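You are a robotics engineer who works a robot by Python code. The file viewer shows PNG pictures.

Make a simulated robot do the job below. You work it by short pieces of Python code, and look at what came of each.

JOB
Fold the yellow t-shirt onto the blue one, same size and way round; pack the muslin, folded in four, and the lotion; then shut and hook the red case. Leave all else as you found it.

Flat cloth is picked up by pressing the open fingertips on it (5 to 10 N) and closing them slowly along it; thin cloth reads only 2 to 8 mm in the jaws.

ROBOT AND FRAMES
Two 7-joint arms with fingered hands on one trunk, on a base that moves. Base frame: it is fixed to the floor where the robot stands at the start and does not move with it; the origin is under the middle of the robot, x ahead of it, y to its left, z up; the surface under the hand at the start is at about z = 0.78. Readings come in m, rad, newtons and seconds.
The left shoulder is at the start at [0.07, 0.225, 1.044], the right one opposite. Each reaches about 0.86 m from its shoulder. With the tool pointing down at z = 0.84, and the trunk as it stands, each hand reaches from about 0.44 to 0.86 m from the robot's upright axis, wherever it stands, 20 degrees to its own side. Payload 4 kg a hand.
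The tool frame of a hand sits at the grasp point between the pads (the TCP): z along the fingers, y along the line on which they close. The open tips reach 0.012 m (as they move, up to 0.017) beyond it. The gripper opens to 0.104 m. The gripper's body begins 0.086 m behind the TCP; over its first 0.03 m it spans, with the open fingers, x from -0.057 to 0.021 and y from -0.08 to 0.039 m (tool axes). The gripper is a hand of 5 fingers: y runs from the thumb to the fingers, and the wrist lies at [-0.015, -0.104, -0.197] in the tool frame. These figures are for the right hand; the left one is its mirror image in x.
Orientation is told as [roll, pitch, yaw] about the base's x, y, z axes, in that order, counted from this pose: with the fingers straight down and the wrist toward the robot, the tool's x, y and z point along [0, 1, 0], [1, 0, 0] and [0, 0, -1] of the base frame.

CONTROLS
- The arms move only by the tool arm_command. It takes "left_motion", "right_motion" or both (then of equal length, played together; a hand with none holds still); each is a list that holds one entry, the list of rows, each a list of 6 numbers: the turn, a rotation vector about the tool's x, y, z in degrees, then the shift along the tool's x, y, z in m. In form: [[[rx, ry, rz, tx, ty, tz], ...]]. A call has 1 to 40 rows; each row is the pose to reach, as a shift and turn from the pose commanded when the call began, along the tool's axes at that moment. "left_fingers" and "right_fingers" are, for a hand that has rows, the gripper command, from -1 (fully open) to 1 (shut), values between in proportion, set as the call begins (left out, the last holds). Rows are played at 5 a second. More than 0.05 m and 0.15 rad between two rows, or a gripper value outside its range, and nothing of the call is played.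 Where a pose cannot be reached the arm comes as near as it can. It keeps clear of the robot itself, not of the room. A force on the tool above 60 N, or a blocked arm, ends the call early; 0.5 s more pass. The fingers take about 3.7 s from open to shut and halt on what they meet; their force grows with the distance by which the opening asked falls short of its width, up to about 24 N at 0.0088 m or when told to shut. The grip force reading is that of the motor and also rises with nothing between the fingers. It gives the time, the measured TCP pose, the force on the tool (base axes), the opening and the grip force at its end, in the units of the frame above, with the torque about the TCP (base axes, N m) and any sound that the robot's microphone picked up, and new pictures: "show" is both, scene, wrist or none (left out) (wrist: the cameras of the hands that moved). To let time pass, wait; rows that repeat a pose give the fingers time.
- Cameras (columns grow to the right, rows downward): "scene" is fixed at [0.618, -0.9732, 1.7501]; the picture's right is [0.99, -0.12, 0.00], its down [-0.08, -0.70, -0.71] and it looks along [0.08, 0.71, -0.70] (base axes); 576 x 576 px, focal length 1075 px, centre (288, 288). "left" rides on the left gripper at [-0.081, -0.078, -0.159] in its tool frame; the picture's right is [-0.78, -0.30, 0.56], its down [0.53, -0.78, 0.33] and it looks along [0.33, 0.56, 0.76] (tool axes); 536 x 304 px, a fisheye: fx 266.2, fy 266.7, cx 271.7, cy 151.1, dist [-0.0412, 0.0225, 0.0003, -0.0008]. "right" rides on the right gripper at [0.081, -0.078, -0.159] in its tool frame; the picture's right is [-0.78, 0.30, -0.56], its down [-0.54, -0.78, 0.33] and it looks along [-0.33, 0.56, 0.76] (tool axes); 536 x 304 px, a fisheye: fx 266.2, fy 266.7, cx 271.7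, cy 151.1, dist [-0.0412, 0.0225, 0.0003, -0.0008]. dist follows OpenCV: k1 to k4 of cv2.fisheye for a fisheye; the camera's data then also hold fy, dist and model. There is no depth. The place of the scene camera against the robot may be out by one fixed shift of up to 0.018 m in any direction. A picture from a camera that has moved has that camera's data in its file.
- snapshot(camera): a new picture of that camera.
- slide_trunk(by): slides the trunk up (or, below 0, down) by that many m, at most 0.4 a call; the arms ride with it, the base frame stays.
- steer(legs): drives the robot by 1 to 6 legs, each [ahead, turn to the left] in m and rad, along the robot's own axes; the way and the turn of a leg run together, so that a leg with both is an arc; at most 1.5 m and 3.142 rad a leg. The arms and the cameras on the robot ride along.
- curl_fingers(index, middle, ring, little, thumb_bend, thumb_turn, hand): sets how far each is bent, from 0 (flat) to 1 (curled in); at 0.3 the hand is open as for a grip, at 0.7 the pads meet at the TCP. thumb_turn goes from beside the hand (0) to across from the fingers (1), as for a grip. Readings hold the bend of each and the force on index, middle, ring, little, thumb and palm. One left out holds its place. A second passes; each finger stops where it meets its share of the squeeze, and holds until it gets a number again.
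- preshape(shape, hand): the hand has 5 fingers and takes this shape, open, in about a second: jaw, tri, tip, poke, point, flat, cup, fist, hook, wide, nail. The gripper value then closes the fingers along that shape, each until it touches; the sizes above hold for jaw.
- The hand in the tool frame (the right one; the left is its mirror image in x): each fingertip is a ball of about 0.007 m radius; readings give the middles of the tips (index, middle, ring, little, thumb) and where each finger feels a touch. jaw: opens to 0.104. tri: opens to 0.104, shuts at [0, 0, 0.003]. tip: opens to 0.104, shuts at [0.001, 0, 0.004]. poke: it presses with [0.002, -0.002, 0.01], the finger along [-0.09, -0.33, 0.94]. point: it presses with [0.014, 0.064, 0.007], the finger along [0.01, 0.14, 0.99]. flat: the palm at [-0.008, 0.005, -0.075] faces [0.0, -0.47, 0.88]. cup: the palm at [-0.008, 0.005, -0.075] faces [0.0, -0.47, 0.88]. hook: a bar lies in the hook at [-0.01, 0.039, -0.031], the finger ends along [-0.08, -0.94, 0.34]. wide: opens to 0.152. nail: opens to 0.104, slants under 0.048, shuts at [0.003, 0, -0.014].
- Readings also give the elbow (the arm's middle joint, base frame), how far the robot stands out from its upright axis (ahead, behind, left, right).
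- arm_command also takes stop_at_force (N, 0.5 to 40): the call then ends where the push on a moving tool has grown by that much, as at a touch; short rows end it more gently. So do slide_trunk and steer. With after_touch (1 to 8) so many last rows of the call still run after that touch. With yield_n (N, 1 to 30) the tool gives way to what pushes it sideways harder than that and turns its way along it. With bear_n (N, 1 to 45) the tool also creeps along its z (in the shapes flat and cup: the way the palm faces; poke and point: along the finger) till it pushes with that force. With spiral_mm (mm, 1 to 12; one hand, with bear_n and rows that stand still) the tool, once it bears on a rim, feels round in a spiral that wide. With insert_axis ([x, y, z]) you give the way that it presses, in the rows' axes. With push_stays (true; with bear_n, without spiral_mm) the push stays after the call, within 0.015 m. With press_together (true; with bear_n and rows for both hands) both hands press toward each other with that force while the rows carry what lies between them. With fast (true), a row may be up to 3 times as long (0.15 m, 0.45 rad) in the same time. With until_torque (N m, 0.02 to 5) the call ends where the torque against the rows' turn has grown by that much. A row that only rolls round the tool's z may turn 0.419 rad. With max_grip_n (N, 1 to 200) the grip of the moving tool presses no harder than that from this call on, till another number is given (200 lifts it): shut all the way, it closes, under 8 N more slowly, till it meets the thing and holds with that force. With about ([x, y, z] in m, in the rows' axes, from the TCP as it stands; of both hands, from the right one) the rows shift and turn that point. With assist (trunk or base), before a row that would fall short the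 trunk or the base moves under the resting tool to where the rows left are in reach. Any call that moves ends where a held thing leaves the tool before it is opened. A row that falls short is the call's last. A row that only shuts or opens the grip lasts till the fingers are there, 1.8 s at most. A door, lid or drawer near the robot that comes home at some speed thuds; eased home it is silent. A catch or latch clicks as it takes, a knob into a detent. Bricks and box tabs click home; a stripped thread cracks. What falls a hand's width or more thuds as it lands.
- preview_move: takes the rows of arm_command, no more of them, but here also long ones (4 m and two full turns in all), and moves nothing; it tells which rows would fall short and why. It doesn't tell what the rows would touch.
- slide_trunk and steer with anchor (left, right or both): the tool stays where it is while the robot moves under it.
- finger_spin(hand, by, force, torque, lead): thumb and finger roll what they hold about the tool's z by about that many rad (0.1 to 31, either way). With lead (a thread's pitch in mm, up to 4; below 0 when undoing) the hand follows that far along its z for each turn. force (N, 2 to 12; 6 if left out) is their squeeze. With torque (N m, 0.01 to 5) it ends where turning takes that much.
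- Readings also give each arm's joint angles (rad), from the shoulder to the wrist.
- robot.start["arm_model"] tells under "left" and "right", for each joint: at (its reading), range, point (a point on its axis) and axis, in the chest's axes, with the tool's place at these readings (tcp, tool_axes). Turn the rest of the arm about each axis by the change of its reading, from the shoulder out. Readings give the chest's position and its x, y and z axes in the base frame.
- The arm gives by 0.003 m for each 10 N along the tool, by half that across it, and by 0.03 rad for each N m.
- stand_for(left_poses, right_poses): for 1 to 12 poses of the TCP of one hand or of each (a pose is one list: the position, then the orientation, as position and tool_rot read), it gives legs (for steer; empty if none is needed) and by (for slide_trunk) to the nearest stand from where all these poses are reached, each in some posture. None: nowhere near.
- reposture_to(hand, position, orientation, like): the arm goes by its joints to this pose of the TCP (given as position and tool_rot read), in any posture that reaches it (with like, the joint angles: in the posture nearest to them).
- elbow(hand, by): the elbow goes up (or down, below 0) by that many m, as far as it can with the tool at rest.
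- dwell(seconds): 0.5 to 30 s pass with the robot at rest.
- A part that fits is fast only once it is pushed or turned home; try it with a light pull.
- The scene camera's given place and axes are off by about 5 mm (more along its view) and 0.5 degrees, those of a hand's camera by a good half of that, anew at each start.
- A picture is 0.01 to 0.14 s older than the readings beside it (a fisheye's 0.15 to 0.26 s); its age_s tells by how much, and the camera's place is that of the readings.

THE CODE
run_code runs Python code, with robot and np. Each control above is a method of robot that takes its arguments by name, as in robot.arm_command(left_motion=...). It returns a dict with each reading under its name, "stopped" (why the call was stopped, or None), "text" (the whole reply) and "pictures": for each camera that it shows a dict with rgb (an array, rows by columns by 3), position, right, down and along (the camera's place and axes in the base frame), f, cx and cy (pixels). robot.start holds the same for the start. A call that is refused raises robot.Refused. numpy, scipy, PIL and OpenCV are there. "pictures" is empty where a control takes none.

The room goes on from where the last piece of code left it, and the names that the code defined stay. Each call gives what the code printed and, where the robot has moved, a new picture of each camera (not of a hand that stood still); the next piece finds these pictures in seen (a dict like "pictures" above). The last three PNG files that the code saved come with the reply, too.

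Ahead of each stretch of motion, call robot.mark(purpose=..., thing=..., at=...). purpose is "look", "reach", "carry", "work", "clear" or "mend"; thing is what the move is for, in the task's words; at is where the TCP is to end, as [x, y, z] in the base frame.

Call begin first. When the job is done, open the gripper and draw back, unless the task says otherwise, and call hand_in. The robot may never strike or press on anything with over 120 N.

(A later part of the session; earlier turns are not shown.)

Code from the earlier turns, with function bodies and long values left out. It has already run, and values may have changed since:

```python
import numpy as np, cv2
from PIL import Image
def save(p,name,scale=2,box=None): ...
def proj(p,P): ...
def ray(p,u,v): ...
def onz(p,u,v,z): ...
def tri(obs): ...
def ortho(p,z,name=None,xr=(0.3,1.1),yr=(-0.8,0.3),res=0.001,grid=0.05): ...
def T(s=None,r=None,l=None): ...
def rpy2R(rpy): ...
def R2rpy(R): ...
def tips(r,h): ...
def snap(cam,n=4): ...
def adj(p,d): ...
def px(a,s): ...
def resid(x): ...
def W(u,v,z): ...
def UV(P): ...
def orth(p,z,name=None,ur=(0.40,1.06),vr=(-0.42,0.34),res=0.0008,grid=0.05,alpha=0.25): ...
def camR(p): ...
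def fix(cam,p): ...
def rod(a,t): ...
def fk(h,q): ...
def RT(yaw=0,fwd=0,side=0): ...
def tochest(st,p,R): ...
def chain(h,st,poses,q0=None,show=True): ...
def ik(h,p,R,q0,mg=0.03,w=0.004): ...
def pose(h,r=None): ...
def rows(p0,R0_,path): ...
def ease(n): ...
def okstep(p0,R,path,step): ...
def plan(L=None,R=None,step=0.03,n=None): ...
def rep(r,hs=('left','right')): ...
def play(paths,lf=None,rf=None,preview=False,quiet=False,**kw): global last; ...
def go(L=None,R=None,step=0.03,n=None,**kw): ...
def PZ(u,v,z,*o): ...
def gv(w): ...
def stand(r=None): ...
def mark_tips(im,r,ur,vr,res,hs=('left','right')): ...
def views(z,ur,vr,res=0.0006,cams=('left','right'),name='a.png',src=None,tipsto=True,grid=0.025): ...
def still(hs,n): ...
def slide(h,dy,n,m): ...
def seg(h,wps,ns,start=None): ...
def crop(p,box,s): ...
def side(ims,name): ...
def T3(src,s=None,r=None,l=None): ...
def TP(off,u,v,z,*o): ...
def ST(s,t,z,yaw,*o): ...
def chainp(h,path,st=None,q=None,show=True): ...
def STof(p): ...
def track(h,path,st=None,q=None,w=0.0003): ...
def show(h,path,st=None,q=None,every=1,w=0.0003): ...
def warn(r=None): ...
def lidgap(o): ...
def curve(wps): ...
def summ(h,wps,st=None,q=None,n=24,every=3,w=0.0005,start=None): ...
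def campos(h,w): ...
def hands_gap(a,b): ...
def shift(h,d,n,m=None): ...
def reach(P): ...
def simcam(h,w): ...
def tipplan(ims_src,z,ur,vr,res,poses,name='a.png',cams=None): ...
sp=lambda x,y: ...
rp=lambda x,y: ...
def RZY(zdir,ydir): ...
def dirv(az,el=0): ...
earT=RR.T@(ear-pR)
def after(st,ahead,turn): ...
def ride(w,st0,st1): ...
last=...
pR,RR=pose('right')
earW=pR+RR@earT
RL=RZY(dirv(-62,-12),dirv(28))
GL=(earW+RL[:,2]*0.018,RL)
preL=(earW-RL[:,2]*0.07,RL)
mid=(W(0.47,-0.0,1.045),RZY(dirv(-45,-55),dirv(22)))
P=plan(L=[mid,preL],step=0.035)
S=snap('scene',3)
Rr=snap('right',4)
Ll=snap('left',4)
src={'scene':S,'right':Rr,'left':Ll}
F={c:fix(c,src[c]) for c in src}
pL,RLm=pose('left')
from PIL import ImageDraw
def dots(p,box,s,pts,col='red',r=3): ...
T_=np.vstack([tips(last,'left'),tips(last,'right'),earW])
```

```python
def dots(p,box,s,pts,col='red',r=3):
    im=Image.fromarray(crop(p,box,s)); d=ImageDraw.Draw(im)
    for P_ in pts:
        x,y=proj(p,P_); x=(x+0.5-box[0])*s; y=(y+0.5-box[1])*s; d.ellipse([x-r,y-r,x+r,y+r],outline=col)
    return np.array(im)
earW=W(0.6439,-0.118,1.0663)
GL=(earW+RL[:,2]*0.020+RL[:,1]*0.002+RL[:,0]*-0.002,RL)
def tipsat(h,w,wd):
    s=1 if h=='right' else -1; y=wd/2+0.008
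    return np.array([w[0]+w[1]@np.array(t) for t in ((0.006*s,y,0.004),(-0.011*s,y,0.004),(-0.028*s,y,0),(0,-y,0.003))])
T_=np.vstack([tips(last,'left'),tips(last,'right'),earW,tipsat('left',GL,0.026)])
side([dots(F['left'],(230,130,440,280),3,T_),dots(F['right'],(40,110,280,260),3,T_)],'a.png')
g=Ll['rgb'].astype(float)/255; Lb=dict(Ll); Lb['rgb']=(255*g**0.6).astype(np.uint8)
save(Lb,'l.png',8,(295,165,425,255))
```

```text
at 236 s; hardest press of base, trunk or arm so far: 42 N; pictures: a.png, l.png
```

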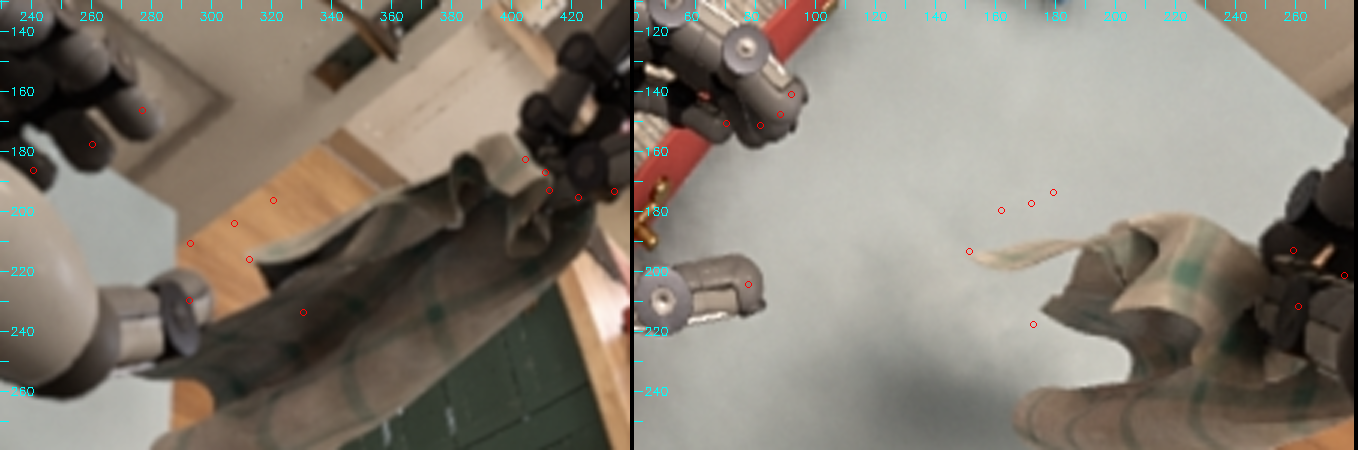

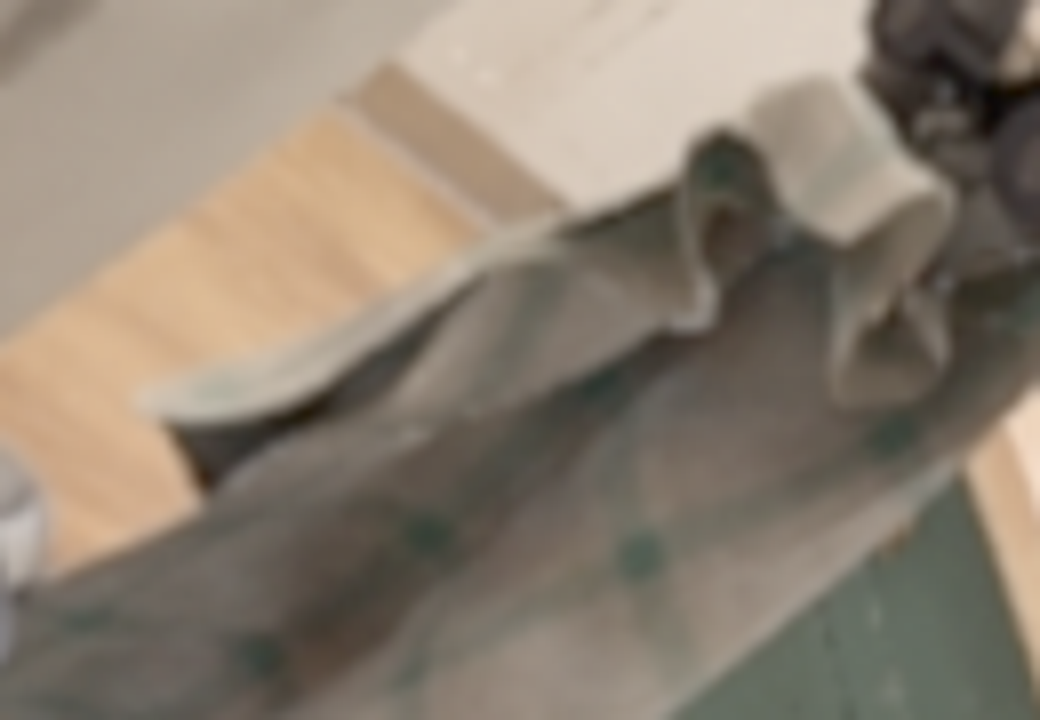

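```python
GL=(earW+RL[:,2]*0.022+RL[:,1]*0.003+RL[:,0]*-0.002,RL)
P=plan(L=[GL],step=0.022); print(len(P['left']))
play(P,lf=gv(0.026))
Rr=snap('right',3); Ll=snap('left',3); F={c:fix(c,p) for c,p in (('left',Ll),('right',Rr))}
T_=np.vstack([tips(last,'left')])
side([dots(F['left'],(200,120,400,280),3,T_),dots(F['right'],(100,130,280,260),3,T_)],'a.png')
```

```text
5
t 237.5 stopped: None
  left [ 0.6564 -0.1355  1.0644] side,-fwd,yaw [-77.9  -0.3  27.9] F [-1.5, -0.6, -1.2] w 0.0233 ff [0.1, 0.0, 0.1, 0.0, 0.0, 0.1]
at 238 s; hardest press of base, trunk or arm so far: 42 N; pictures: scene, left, a.png
```

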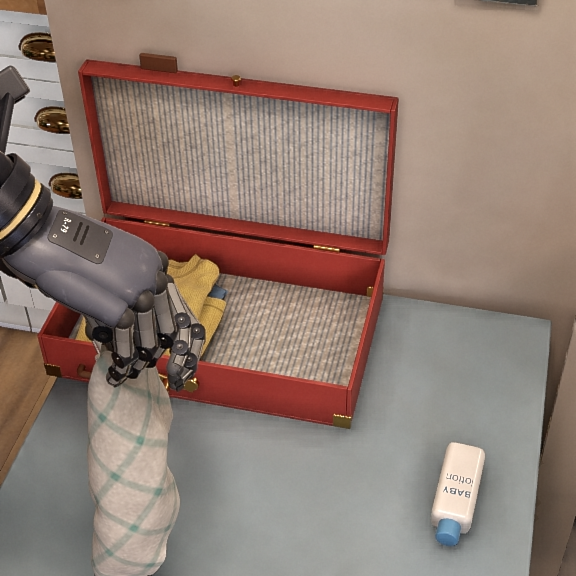

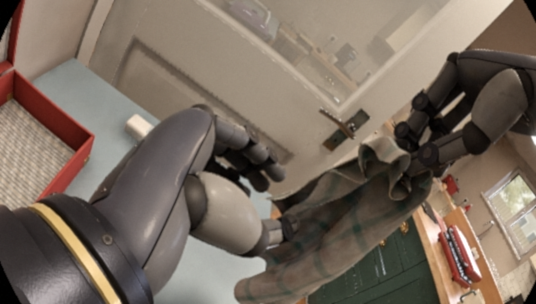

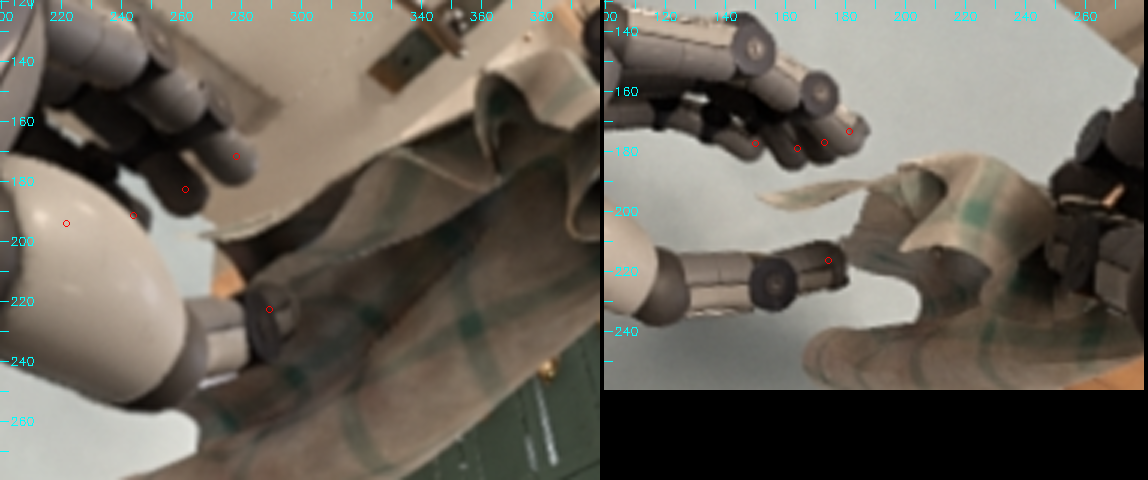

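```python
play(still(['left'],6),lf=1,max_grip_n=12); print(last['left_fingertips'],last['left_grip_force'])
Rr=snap('right',3); Ll=snap('left',3); F={c:fix(c,p) for c,p in (('left',Ll),('right',Rr))}
T_=np.vstack([tips(last,'left')])
side([dots(F['left'],(220,140,360,260),4,T_),dots(F['right'],(120,140,260,260),4,T_)],'a.png')
```

```text
t 240.3 stopped: None
  left [ 0.6563 -0.1353  1.0645] side,-fwd,yaw [-77.9  -0.3  27.9] F [-0.6, -0.7, -1.4] w 0.0 ff [0.0, 0.0, 0.0, 0.0, 0.1, 0.0]
[[-0.0067, 0.0052, 0.0045], [0.0109, 0.0041, 0.0036], [0.0279, 0.0004, 0.0006], [0.0417, 0.0017, -0.012], [0.0018, -0.0041, 0.0034]] 11.6
at 240 s; hardest press of base, trunk or arm so far: 42 N; pictures: scene, left, a.png
```

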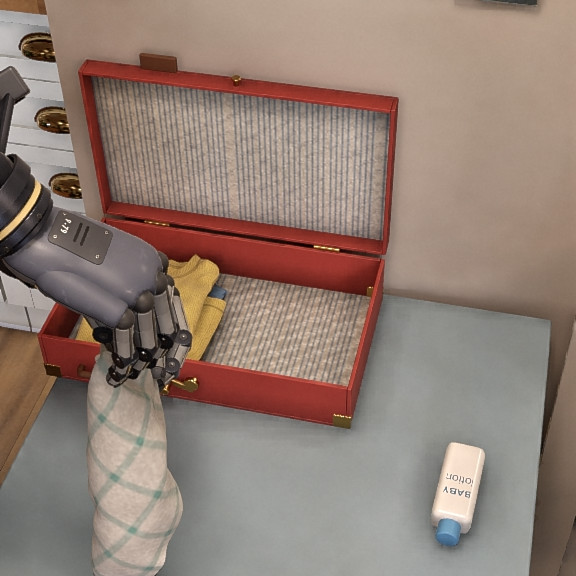

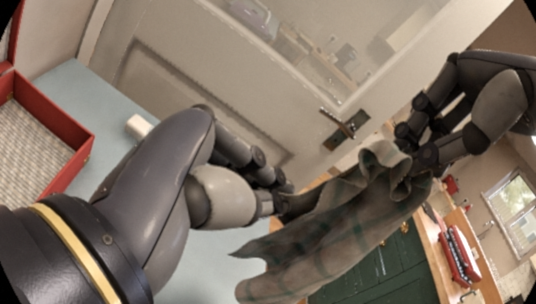

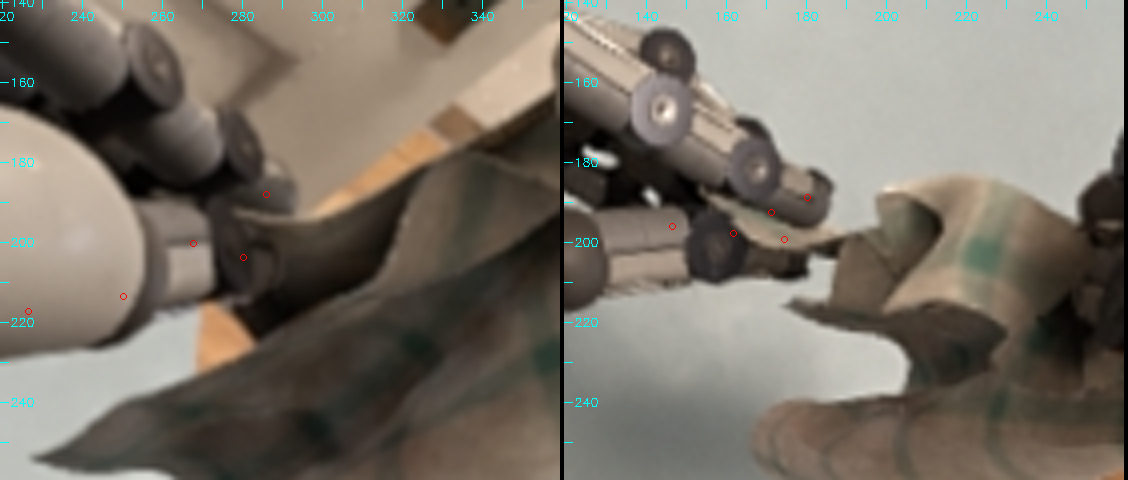

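```python
HL=(W(0.69,-0.075,1.185),RZY(dirv(-62,-55),dirv(24)))
RRp=RZY(dirv(62,-20),dirv(-28)); preR=(W(0.635,-0.215,0.94),RRp)
pr=pose('right')
midR=(W(0.645,-0.245,1.13),RZY(dirv(70,-72),dirv(-3)))
midR2=(W(0.63,-0.255,1.03),RZY(dirv(65,-42),dirv(-18)))
midL=(W(0.665,-0.11,1.10),RZY(dirv(-62,-24),dirv(27)))
P=plan(L=[midL,HL],R=[midR,midR2,preR],step=0.028); n=len(P['left']); print(n)
P={'left':[pose('left')]*3+P['left'],'right':[pr]*2+P['right']+[P['right'][-1]]}
show('left',P['left'],every=4); show('right',P['right'],every=4)
print([round(hands_gap(a,b),3) for a,b in zip(P['left'],P['right'])]); print(reach(P))
for z in (1.18,0.92,0.81): print(z,proj(fix('scene',S),W(0.69,-0.075,z)).round(),proj(simcam('right',preR),W(0.69,-0.075,z)).round(),proj(simcam('left',HL),W(0.69,-0.075,z)).round())
```

```text
15
left err 0.000 mg 0.43 [ 0.5   0.03 -0.76  1.25  0.45 -0.22  1.32] el [0.19 0.11 1.11] wr [ 0.47 -0.01  1.1 ] lidgap 0.182
left err 0.000 mg 0.46 [ 0.57  0.06 -0.73  1.38  0.37 -0.54  1.35] el [0.2  0.12 1.12] wr [0.49 0.01 1.17] lidgap 0.161
left err 0.000 mg 0.49 [ 0.76  0.09 -0.79  1.43  0.38 -0.88  1.34] el [0.24 0.15 1.16] wr [0.51 0.01 1.25] lidgap 0.129
left err 0.000 mg 0.47 [ 0.95  0.07 -0.85  1.38  0.43 -1.1   1.28] el [0.28 0.15 1.21] wr [ 0.53 -0.    1.32] lidgap 0.107
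right err 0.000 mg 0.66 [ 1.38  0.89 -1.5   1.85  0.8  -1.25  1.36] el [ 0.43 -0.54  1.35] wr [ 0.55 -0.25  1.34] lidgap 0.470
right err 0.000 mg 0.49 [ 1.14  1.13 -1.44  2.02  0.51 -0.96  1.79] el [ 0.38 -0.6   1.33] wr [ 0.51 -0.33  1.28] lidgap 0.548
right err 0.000 mg 0.42 [ 0.62  1.1  -1.26  1.9  -0.22 -0.71  2.58] el [ 0.33 -0.61  1.26] wr [ 0.47 -0.36  1.14] lidgap 0.581
right err 0.000 mg 0.03 [ 0.08  0.65 -0.63  1.55 -0.94 -0.37  2.97] el [ 0.24 -0.54  1.12] wr [ 0.45 -0.34  1.01] lidgap 0.563
[0.08, 0.08, 0.083, 0.087, 0.095, 0.103, 0.108, 0.112, 0.121, 0.136, 0.156, 0.177, 0.197, 0.214, 0.223, 0.233, 0.241, 0.244]
True
1.18 [200. 229.] [-7. 64.] [278. 201.]
0.92 [217. 428.] [170. 222.] [279. 270.]
0.81 [223. 493.] [230. 259.] [279. 281.]
at 240 s; hardest press of base, trunk or arm so far: 42 N; pictures: scene
```

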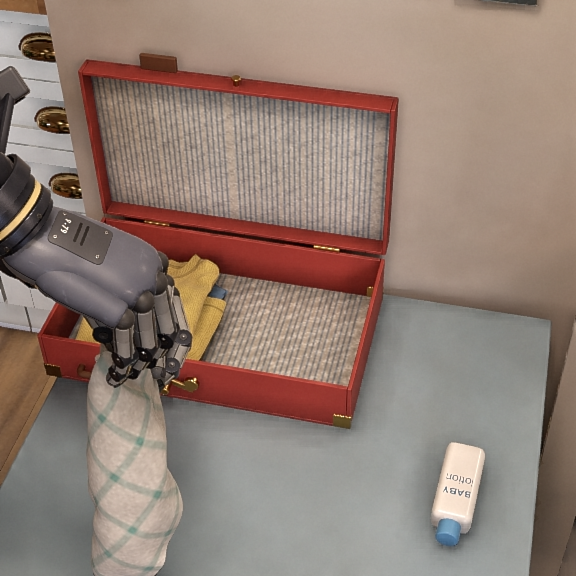

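```python
RRp=RZY(dirv(62,-38),dirv(-28)); preR=(W(0.635,-0.215,0.99),RRp)
midR2=(W(0.635,-0.25,1.06),RZY(dirv(65,-52),dirv(-16)))
P=plan(L=[midL,HL],R=[midR,midR2,preR],step=0.024); n=len(P['left']); print(n)
P={'left':[pose('left')]*3+P['left'],'right':[pr]*2+P['right']+[P['right'][-1]]}
show('right',P['right'],every=len(P['right'])); print(min(hands_gap(a,b) for a,b in zip(P['left'],P['right'])))
robot.mark(purpose='work',thing='muslin',at=HL[0].tolist())
if reach(P):
    play(P,rf=gv(0.045)); print(last['left_fingertips'],last['left_grip_force'],last['right_joint angles'])
    S=snap('scene',3); Rr=snap('right',3); Ll=snap('left',3)
    save(Ll,'l.png',2); save(Rr,'r.png',2); save(S,'s.png',2)
```

```text
14
right err 0.000 mg 0.35 [ 0.54  0.91 -1.19  1.78 -0.29 -0.79  2.65] el [ 0.34 -0.57  1.21] wr [ 0.47 -0.31  1.1 ] lidgap 0.533
0.07995907883651848
t 245.0 stopped: None
  left [ 0.6897 -0.0747  1.1843] side,-fwd,yaw [-35.1  -1.5  25.4] F [-0.1, 1.4, -0.6] w 0.0 ff [0.0, 0.0, 0.0, 0.0, 0.0, 0.0]
  right [ 0.6347 -0.2153  0.9896] side,-fwd,yaw [ 52.    0.3 -28.1] F [-0.7, -0.4, 1.4] w 0.0452 ff [0.0, 0.0, 0.0, 0.0, 0.0, 0.0]
[[-0.0067, 0.0052, 0.0045], [0.0109, 0.0041, 0.0036], [0.0279, 0.0004, 0.0006], [0.0417, 0.0017, -0.012], [0.0018, -0.0041, 0.0034]] 12.2 [0.593, 0.92, -1.269, 1.787, -0.291, -0.812, 2.712]
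at 246 s; hardest press of base, trunk or arm so far: 42 N; pictures: scene, right, left, l.png, r.png, s.png
```

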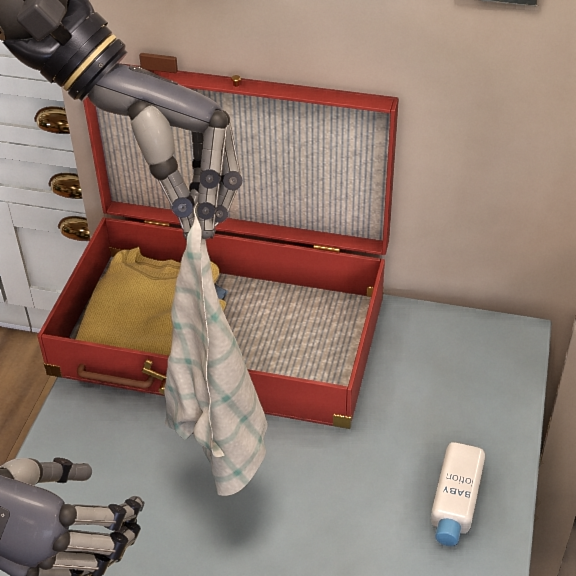

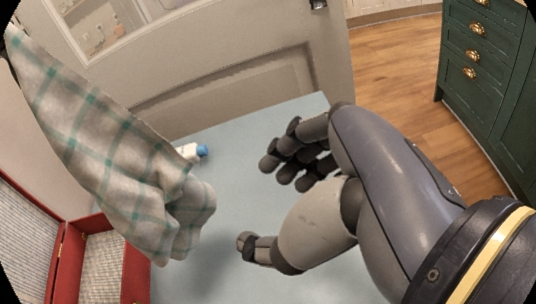

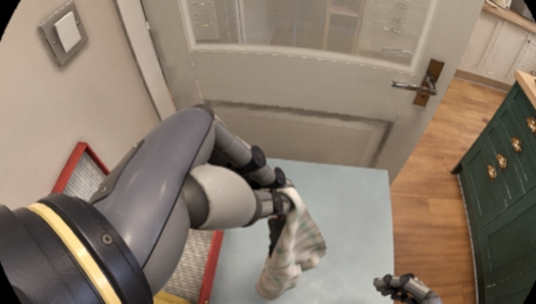

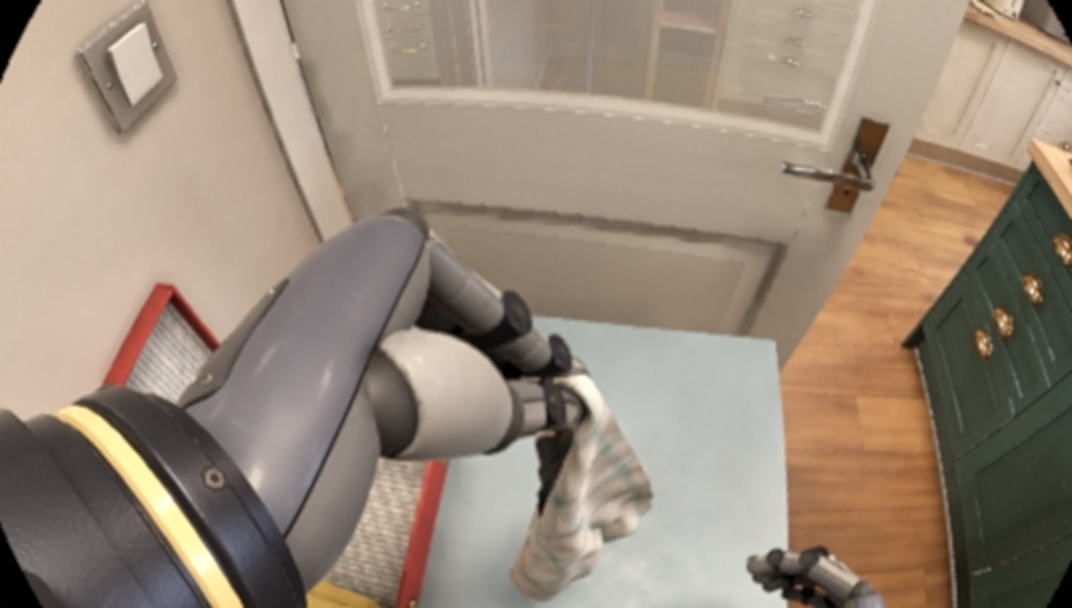

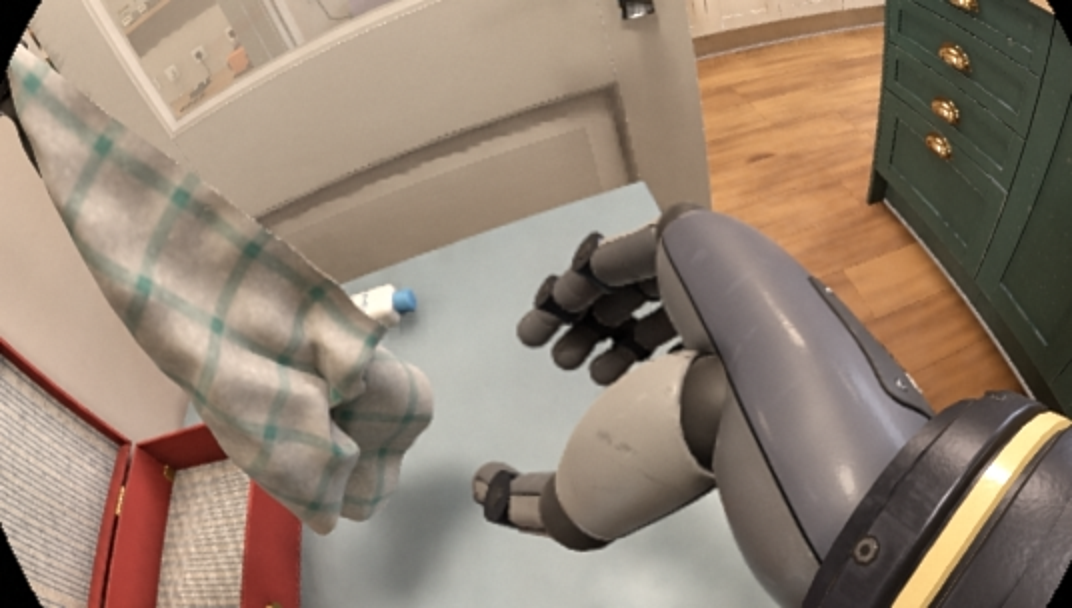

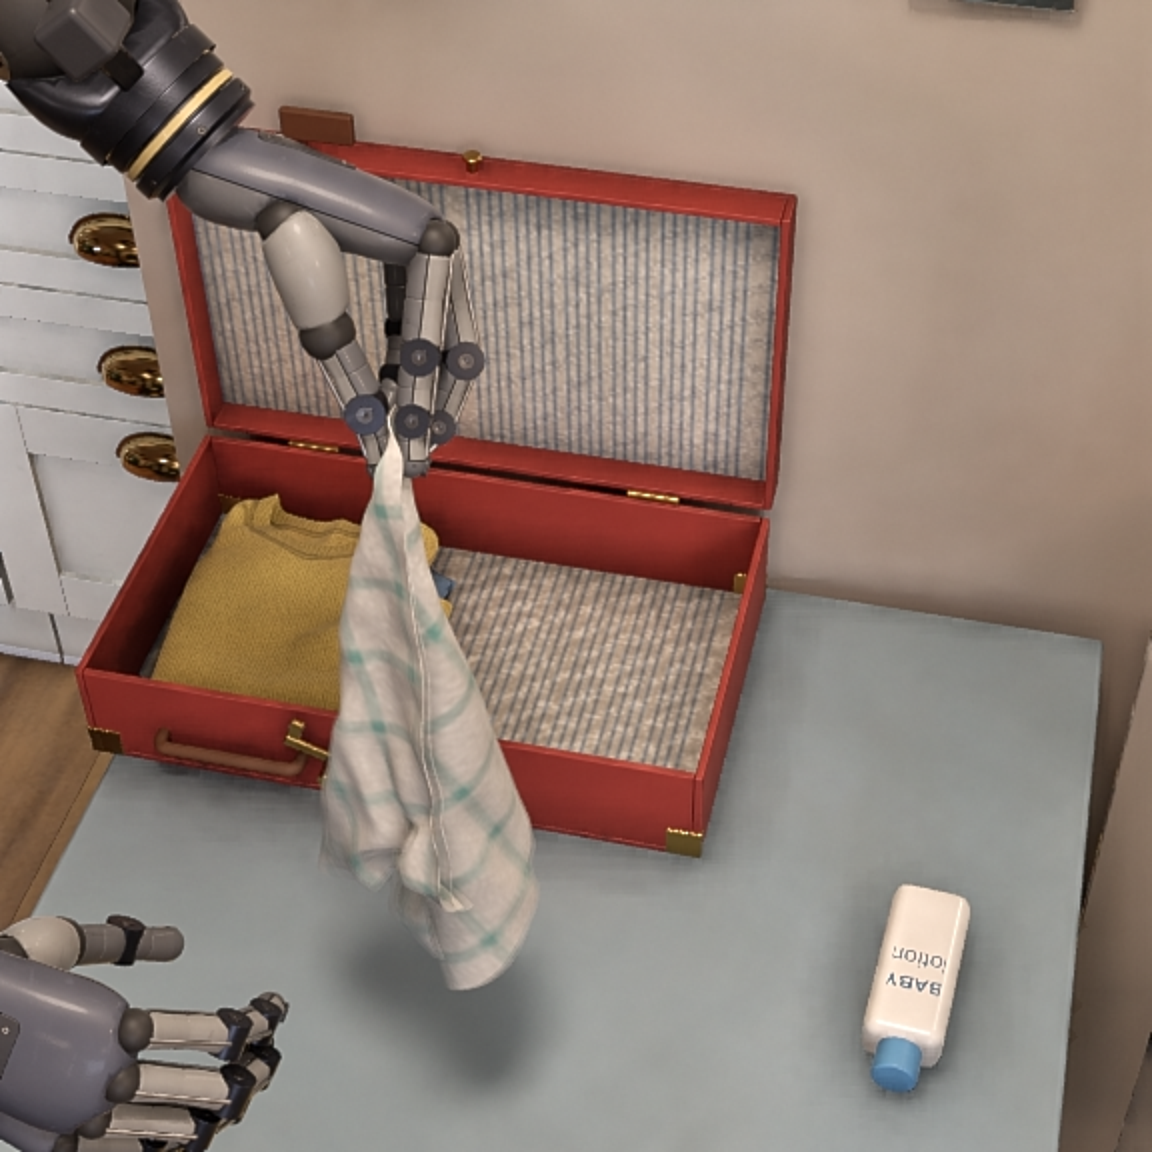

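```python
S=snap('scene',4); Rr=snap('right',4); Ll=snap('left',4)
print(last['clock'])
side([crop(S,(150,370,280,510),5)],'s.png'); side([crop(Rr,(110,120,240,280),5)],'r.png'); side([crop(Ll,(240,175,350,304),6)],'l.png')
```

```text
245.0
at 246 s; hardest press of base, trunk or arm so far: 42 N; pictures: s.png, r.png, l.png
```

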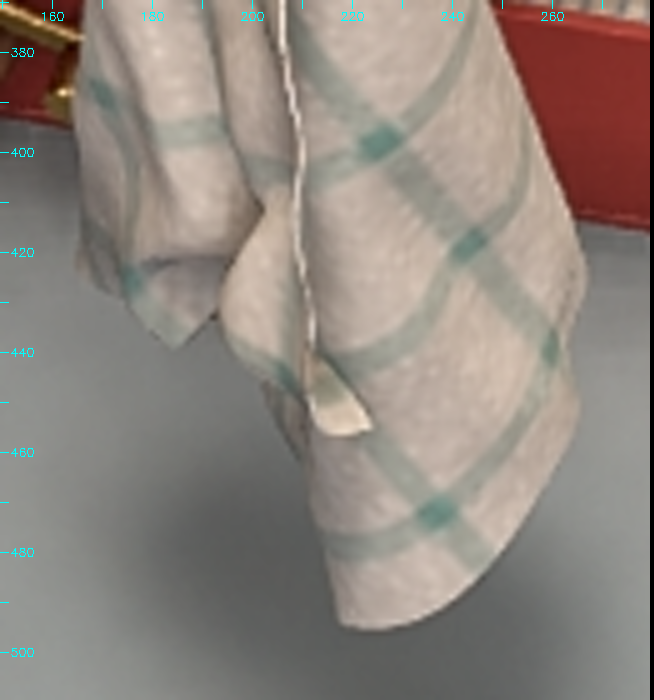

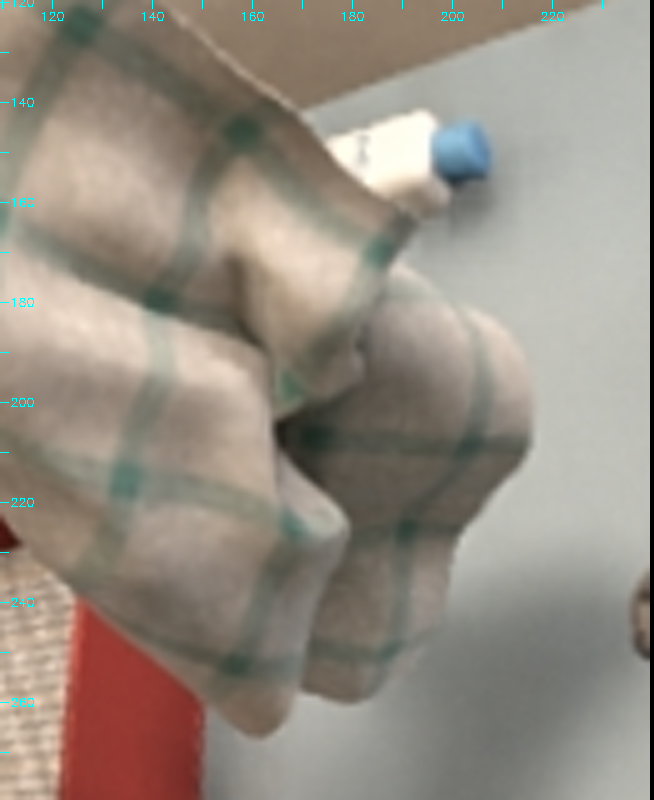

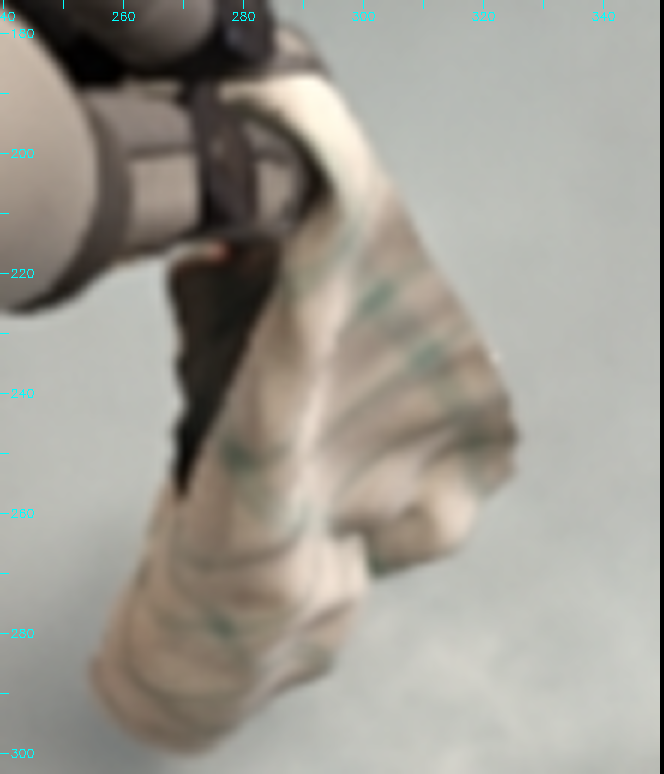

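```python
src={'scene':S,'right':Rr,'left':Ll}; F={c:fix(c,src[c]) for c in src}
hem=np.array([(196,215),(200,250),(204,280),(209,310),(211,345),(206,372),(209,400),(210,420),(212,440),(212,455)],float)
def on_hem(px):
    best=None
    for i in range(len(hem)-1):
        for t in np.linspace(0,1,20):
            s=hem[i]*(1-t)+hem[i+1]*t; X,res=T3(F,s=tuple(s),r=px)
            if best is None or res[0]<best[0]: best=(res[0],X,s)
    return best
for px in [(14,25),(56,62),(96,88),(133,113),(166,138),(185,158),(192,163)]:
    b=on_hem(px); print(px,b[1].round(4),b[2].round(),round(b[0],4))
for k,(s_,r_,l_) in {'tip':((224,455),(191,163),None),'bend':((212,455),(186,178),None),'x2':((203,444),(167,197),(302,269)),'x lowL':((176,425),(168,224),(276,279)),'x big':((225,398),(173,207),None),'x big2':((236,472),(190,226),None),'x big3':((243,419),(204,208),None)}.items():
    X,res=T3(F,s=s_,r=r_,l=l_); print(k,X.round(4),res)
print(UV(pose('left')[0]))
save(Rr,'r.png',4,(0,10,240,280))
```

```text
(14, 25) [ 0.6952 -0.0942  1.1768] [200. 248.] 0.0001
(56, 62) [ 0.7008 -0.1032  1.1311] [207. 297.] 0.0001
(96, 88) [ 0.7056 -0.1166  1.0928] [211. 341.] 0.0002
(133, 113) [ 0.7045 -0.132   1.0573] [207. 382.] 0.0002
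(166, 138) [ 0.7077 -0.1418  1.018 ] [210. 421.] 0.0001
(185, 158) [ 0.7084 -0.1445  0.9867] [212. 446.] 0.0001
(192, 163) [ 0.7086 -0.1471  0.9771] [212. 454.] 0.0
tip [ 0.7173 -0.1408  0.9693] [0.0006 0.0006]
bend [ 0.7046 -0.1343  0.9619] [0.0024 0.0024]
x2 [ 0.6893 -0.113   0.9551] [0.0075 0.0075 0.0021]
x lowL [ 0.6656 -0.0875  0.9378] [0.0123 0.0098 0.0131]
x big [ 0.6961 -0.0832  0.9472] [0.0197 0.0197]
x big2 [ 0.7086 -0.0812  0.8634] [0.0013 0.0013]
x big3 [ 0.7097 -0.0993  0.9232] [0.0311 0.0311]
[ 0.6897 -0.0747  1.1843]
at 246 s; hardest press of base, trunk or arm so far: 42 N; pictures: r.png
```

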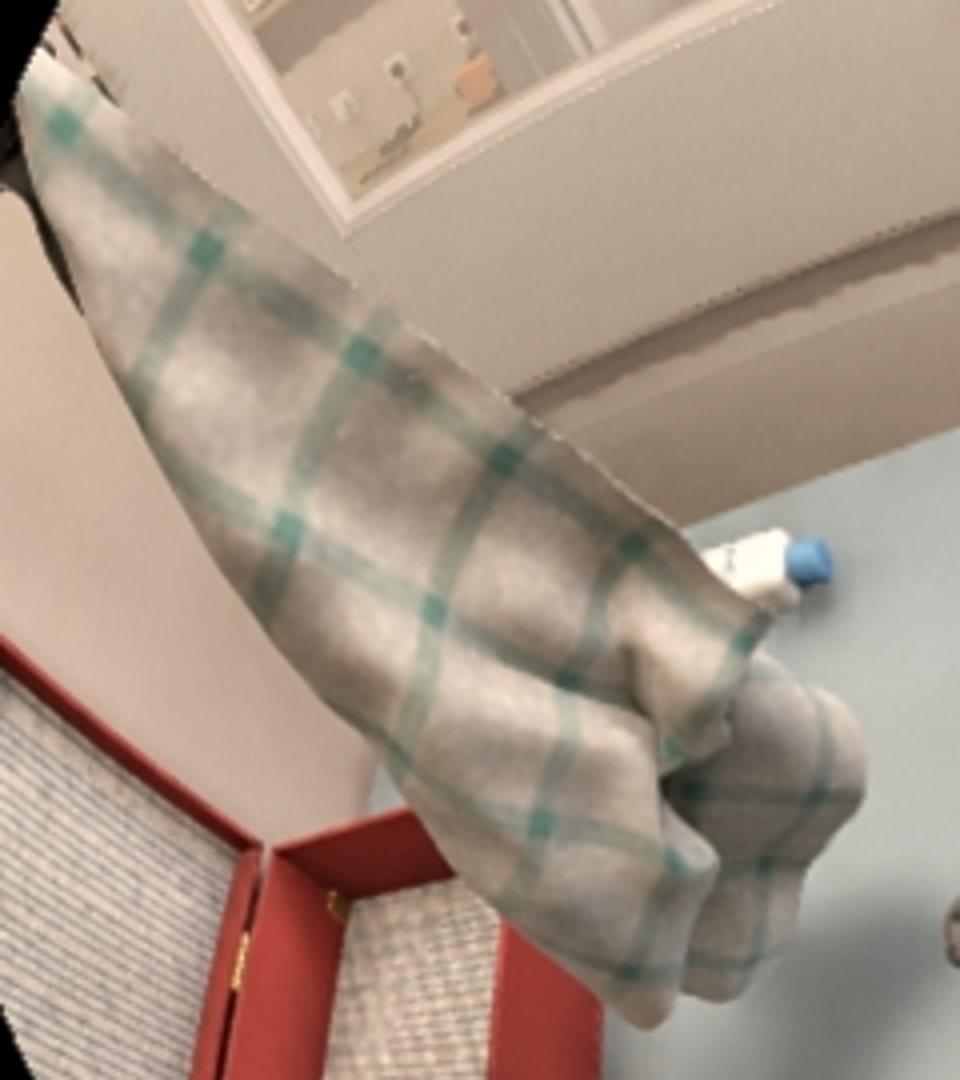

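```python
RG=RZY(dirv(88,-38),dirv(-2)); GRp=(W(0.706,-0.128,0.981),RG); pre=(GRp[0]-RG[:,2]*0.055,RG)
robot.mark(purpose='reach',thing='muslin',at=GRp[0].tolist())
P=plan(R=[(W(0.675,-0.205,1.012),RZY(dirv(76,-38),dirv(-14))),pre],step=0.025); print(len(P['right']))
show('right',P['right']+[GRp],every=2); print(hands_gap(pose('left'),GRp))
if reach({'right':P['right']+seg('right',[GRp],[3],start=pre)}):
    play(P,rf=gv(0.036))
    S=snap('scene',3); Rr=snap('right',3); Ll=snap('left',3); src={'scene':S,'right':Rr,'left':Ll}; F={c:fix(c,src[c]) for c in src}
    T_=np.vstack([tips(last,'right')[[0,1,4]],tipsat('right',GRp,0.03)])
    side([dots(F['left'],(250,190,400,304),4,T_),dots(F['right'],(150,120,310,290),3,T_)],'a.png'); side([dots(F['scene'],(140,380,290,520),5,T_)],'s.png')
```

```text
6
right err 0.000 mg 0.41 [ 0.67  0.95 -1.27  1.72 -0.19 -0.6   2.59] el [ 0.35 -0.58  1.23] wr [ 0.5  -0.33  1.11] lidgap 0.551
right err 0.000 mg 0.57 [ 0.85  0.92 -1.39  1.54 -0.02 -0.31  2.43] el [ 0.38 -0.56  1.25] wr [ 0.56 -0.34  1.12] lidgap 0.564
right err 0.000 mg 0.65 [ 1.01  0.85 -1.56  1.38  0.1  -0.12  2.36] el [ 0.41 -0.54  1.27] wr [ 0.59 -0.33  1.12] lidgap 0.554
0.09385094809439162
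t 248.1 stopped: None
  right [ 0.7046 -0.1707  1.0154] side,-fwd,yaw [51.9 -0.3 -1.9] F [-1.0, 0.7, 0.6] w 0.0364 ff [0.0, 0.0, 0.0, 0.1, 0.0, 0.1]
at 248 s; hardest press of base, trunk or arm so far: 42 N; pictures: scene, right, a.png, s.png
```

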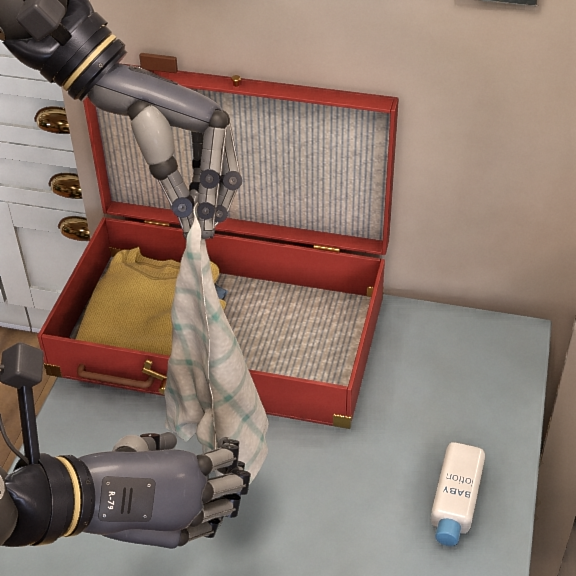

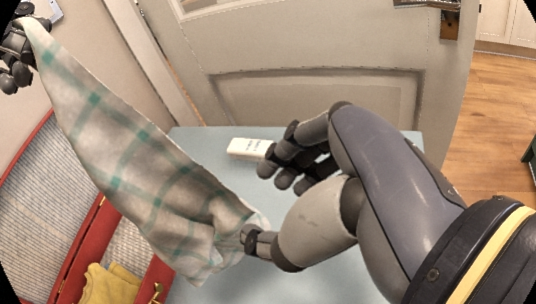

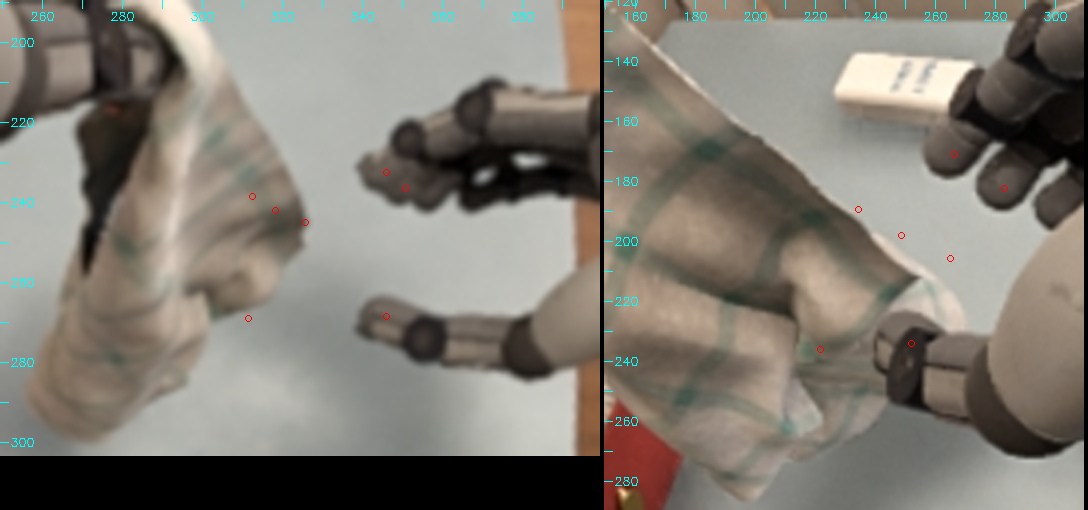

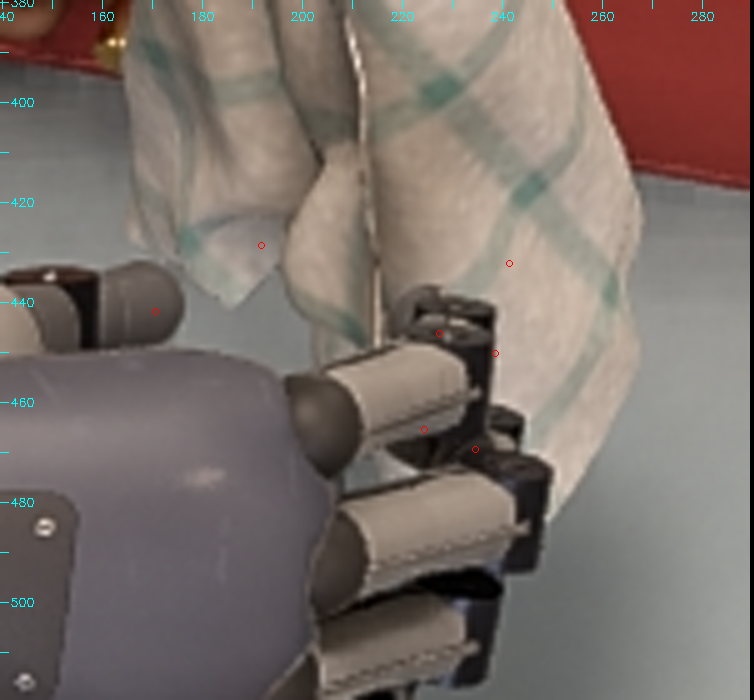

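```python
GRp=(W(0.705,-0.1295,0.980),RG)
play(plan(R=[GRp],step=0.02))
S=snap('scene',2); Rr=snap('right',3); Ll=snap('left',3); src={'scene':S,'right':Rr,'left':Ll}; F={c:fix(c,src[c]) for c in src}
T_=np.vstack([tips(last,'right')[[0,1,4]],pose('right')[0]])
side([dots(F['left'],(270,200,370,304),5,T_),dots(F['right'],(190,140,320,270),4,T_)],'a.png')
```

```text
t 249.4 stopped: None
  right [ 0.7051 -0.1297  0.9801] side,-fwd,yaw [51.8  0.1 -1.9] F [-0.8, 1.6, 1.0] w 0.0364 ff [0.1, 0.0, 0.1, 0.0, 0.0, 0.0]
at 250 s; hardest press of base, trunk or arm so far: 42 N; pictures: scene, right, a.png
```

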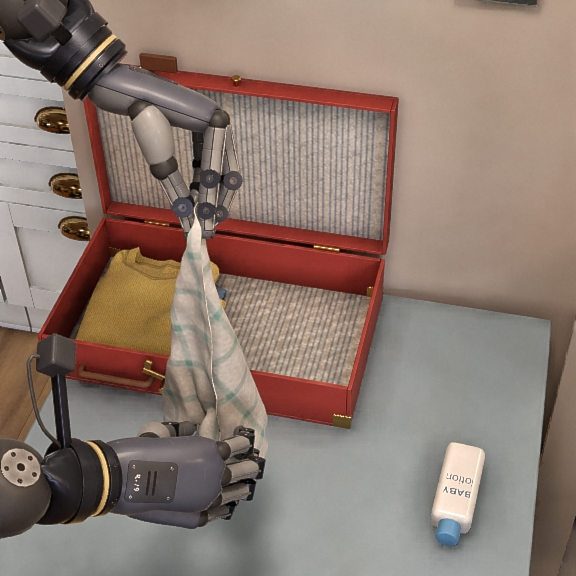

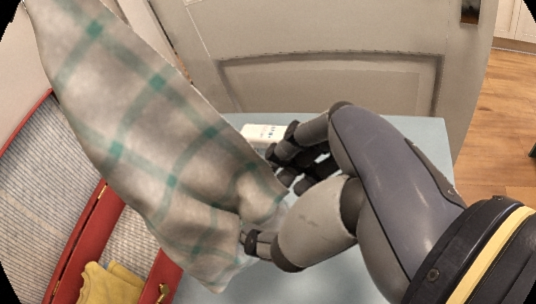

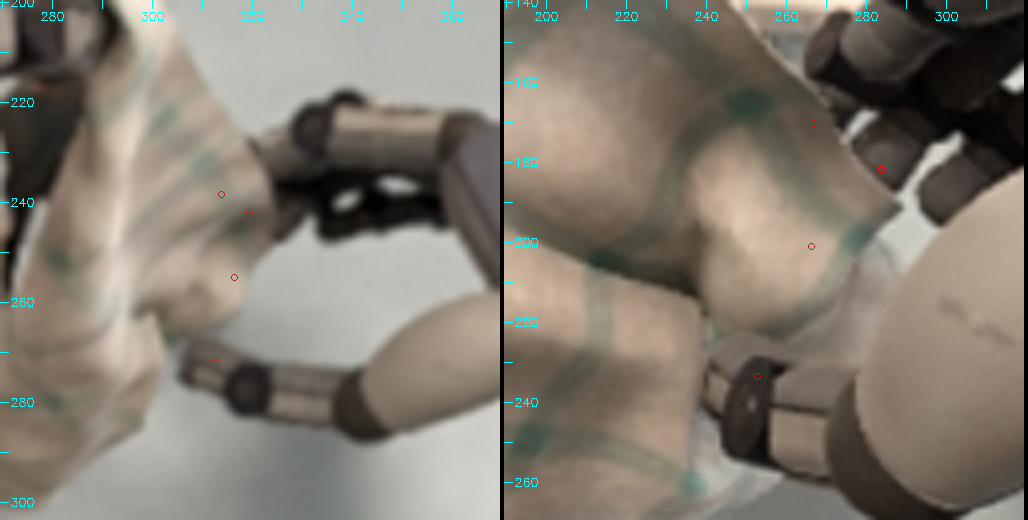

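```python
play(still(['right'],7),rf=1,max_grip_n=12); print(last['right_fingertips'],last['right_grip_force'])
Rr=snap('right',3); Ll=snap('left',3); F={c:fix(c,p) for c,p in (('left',Ll),('right',Rr))}
T_=np.vstack([tips(last,'right')[[0,1,4]]])
side([dots(F['left'],(270,200,370,304),5,T_),dots(F['right'],(190,140,320,270),4,T_)],'a.png')
print(np.linalg.norm(pose('left')[0]-pose('right')[0]))
```

```text
t 253.3 stopped: None
  right [ 0.7049 -0.1293  0.9799] side,-fwd,yaw [51.7  0.2 -1.9] F [-0.9, 1.7, 1.2] w 0.0 ff [0.0, 0.0, 0.1, 0.0, 0.0, 0.0]
[[0.0061, 0.0031, 0.0036], [-0.0108, -0.0011, 0.0041], [-0.0276, -0.0001, 0.0002], [-0.0423, 0.0024, -0.0131], [-0.0007, -0.0102, 0.0043]] 11.4
0.21220506591502467
at 254 s; hardest press of base, trunk or arm so far: 42 N; pictures: scene, right, a.png
```

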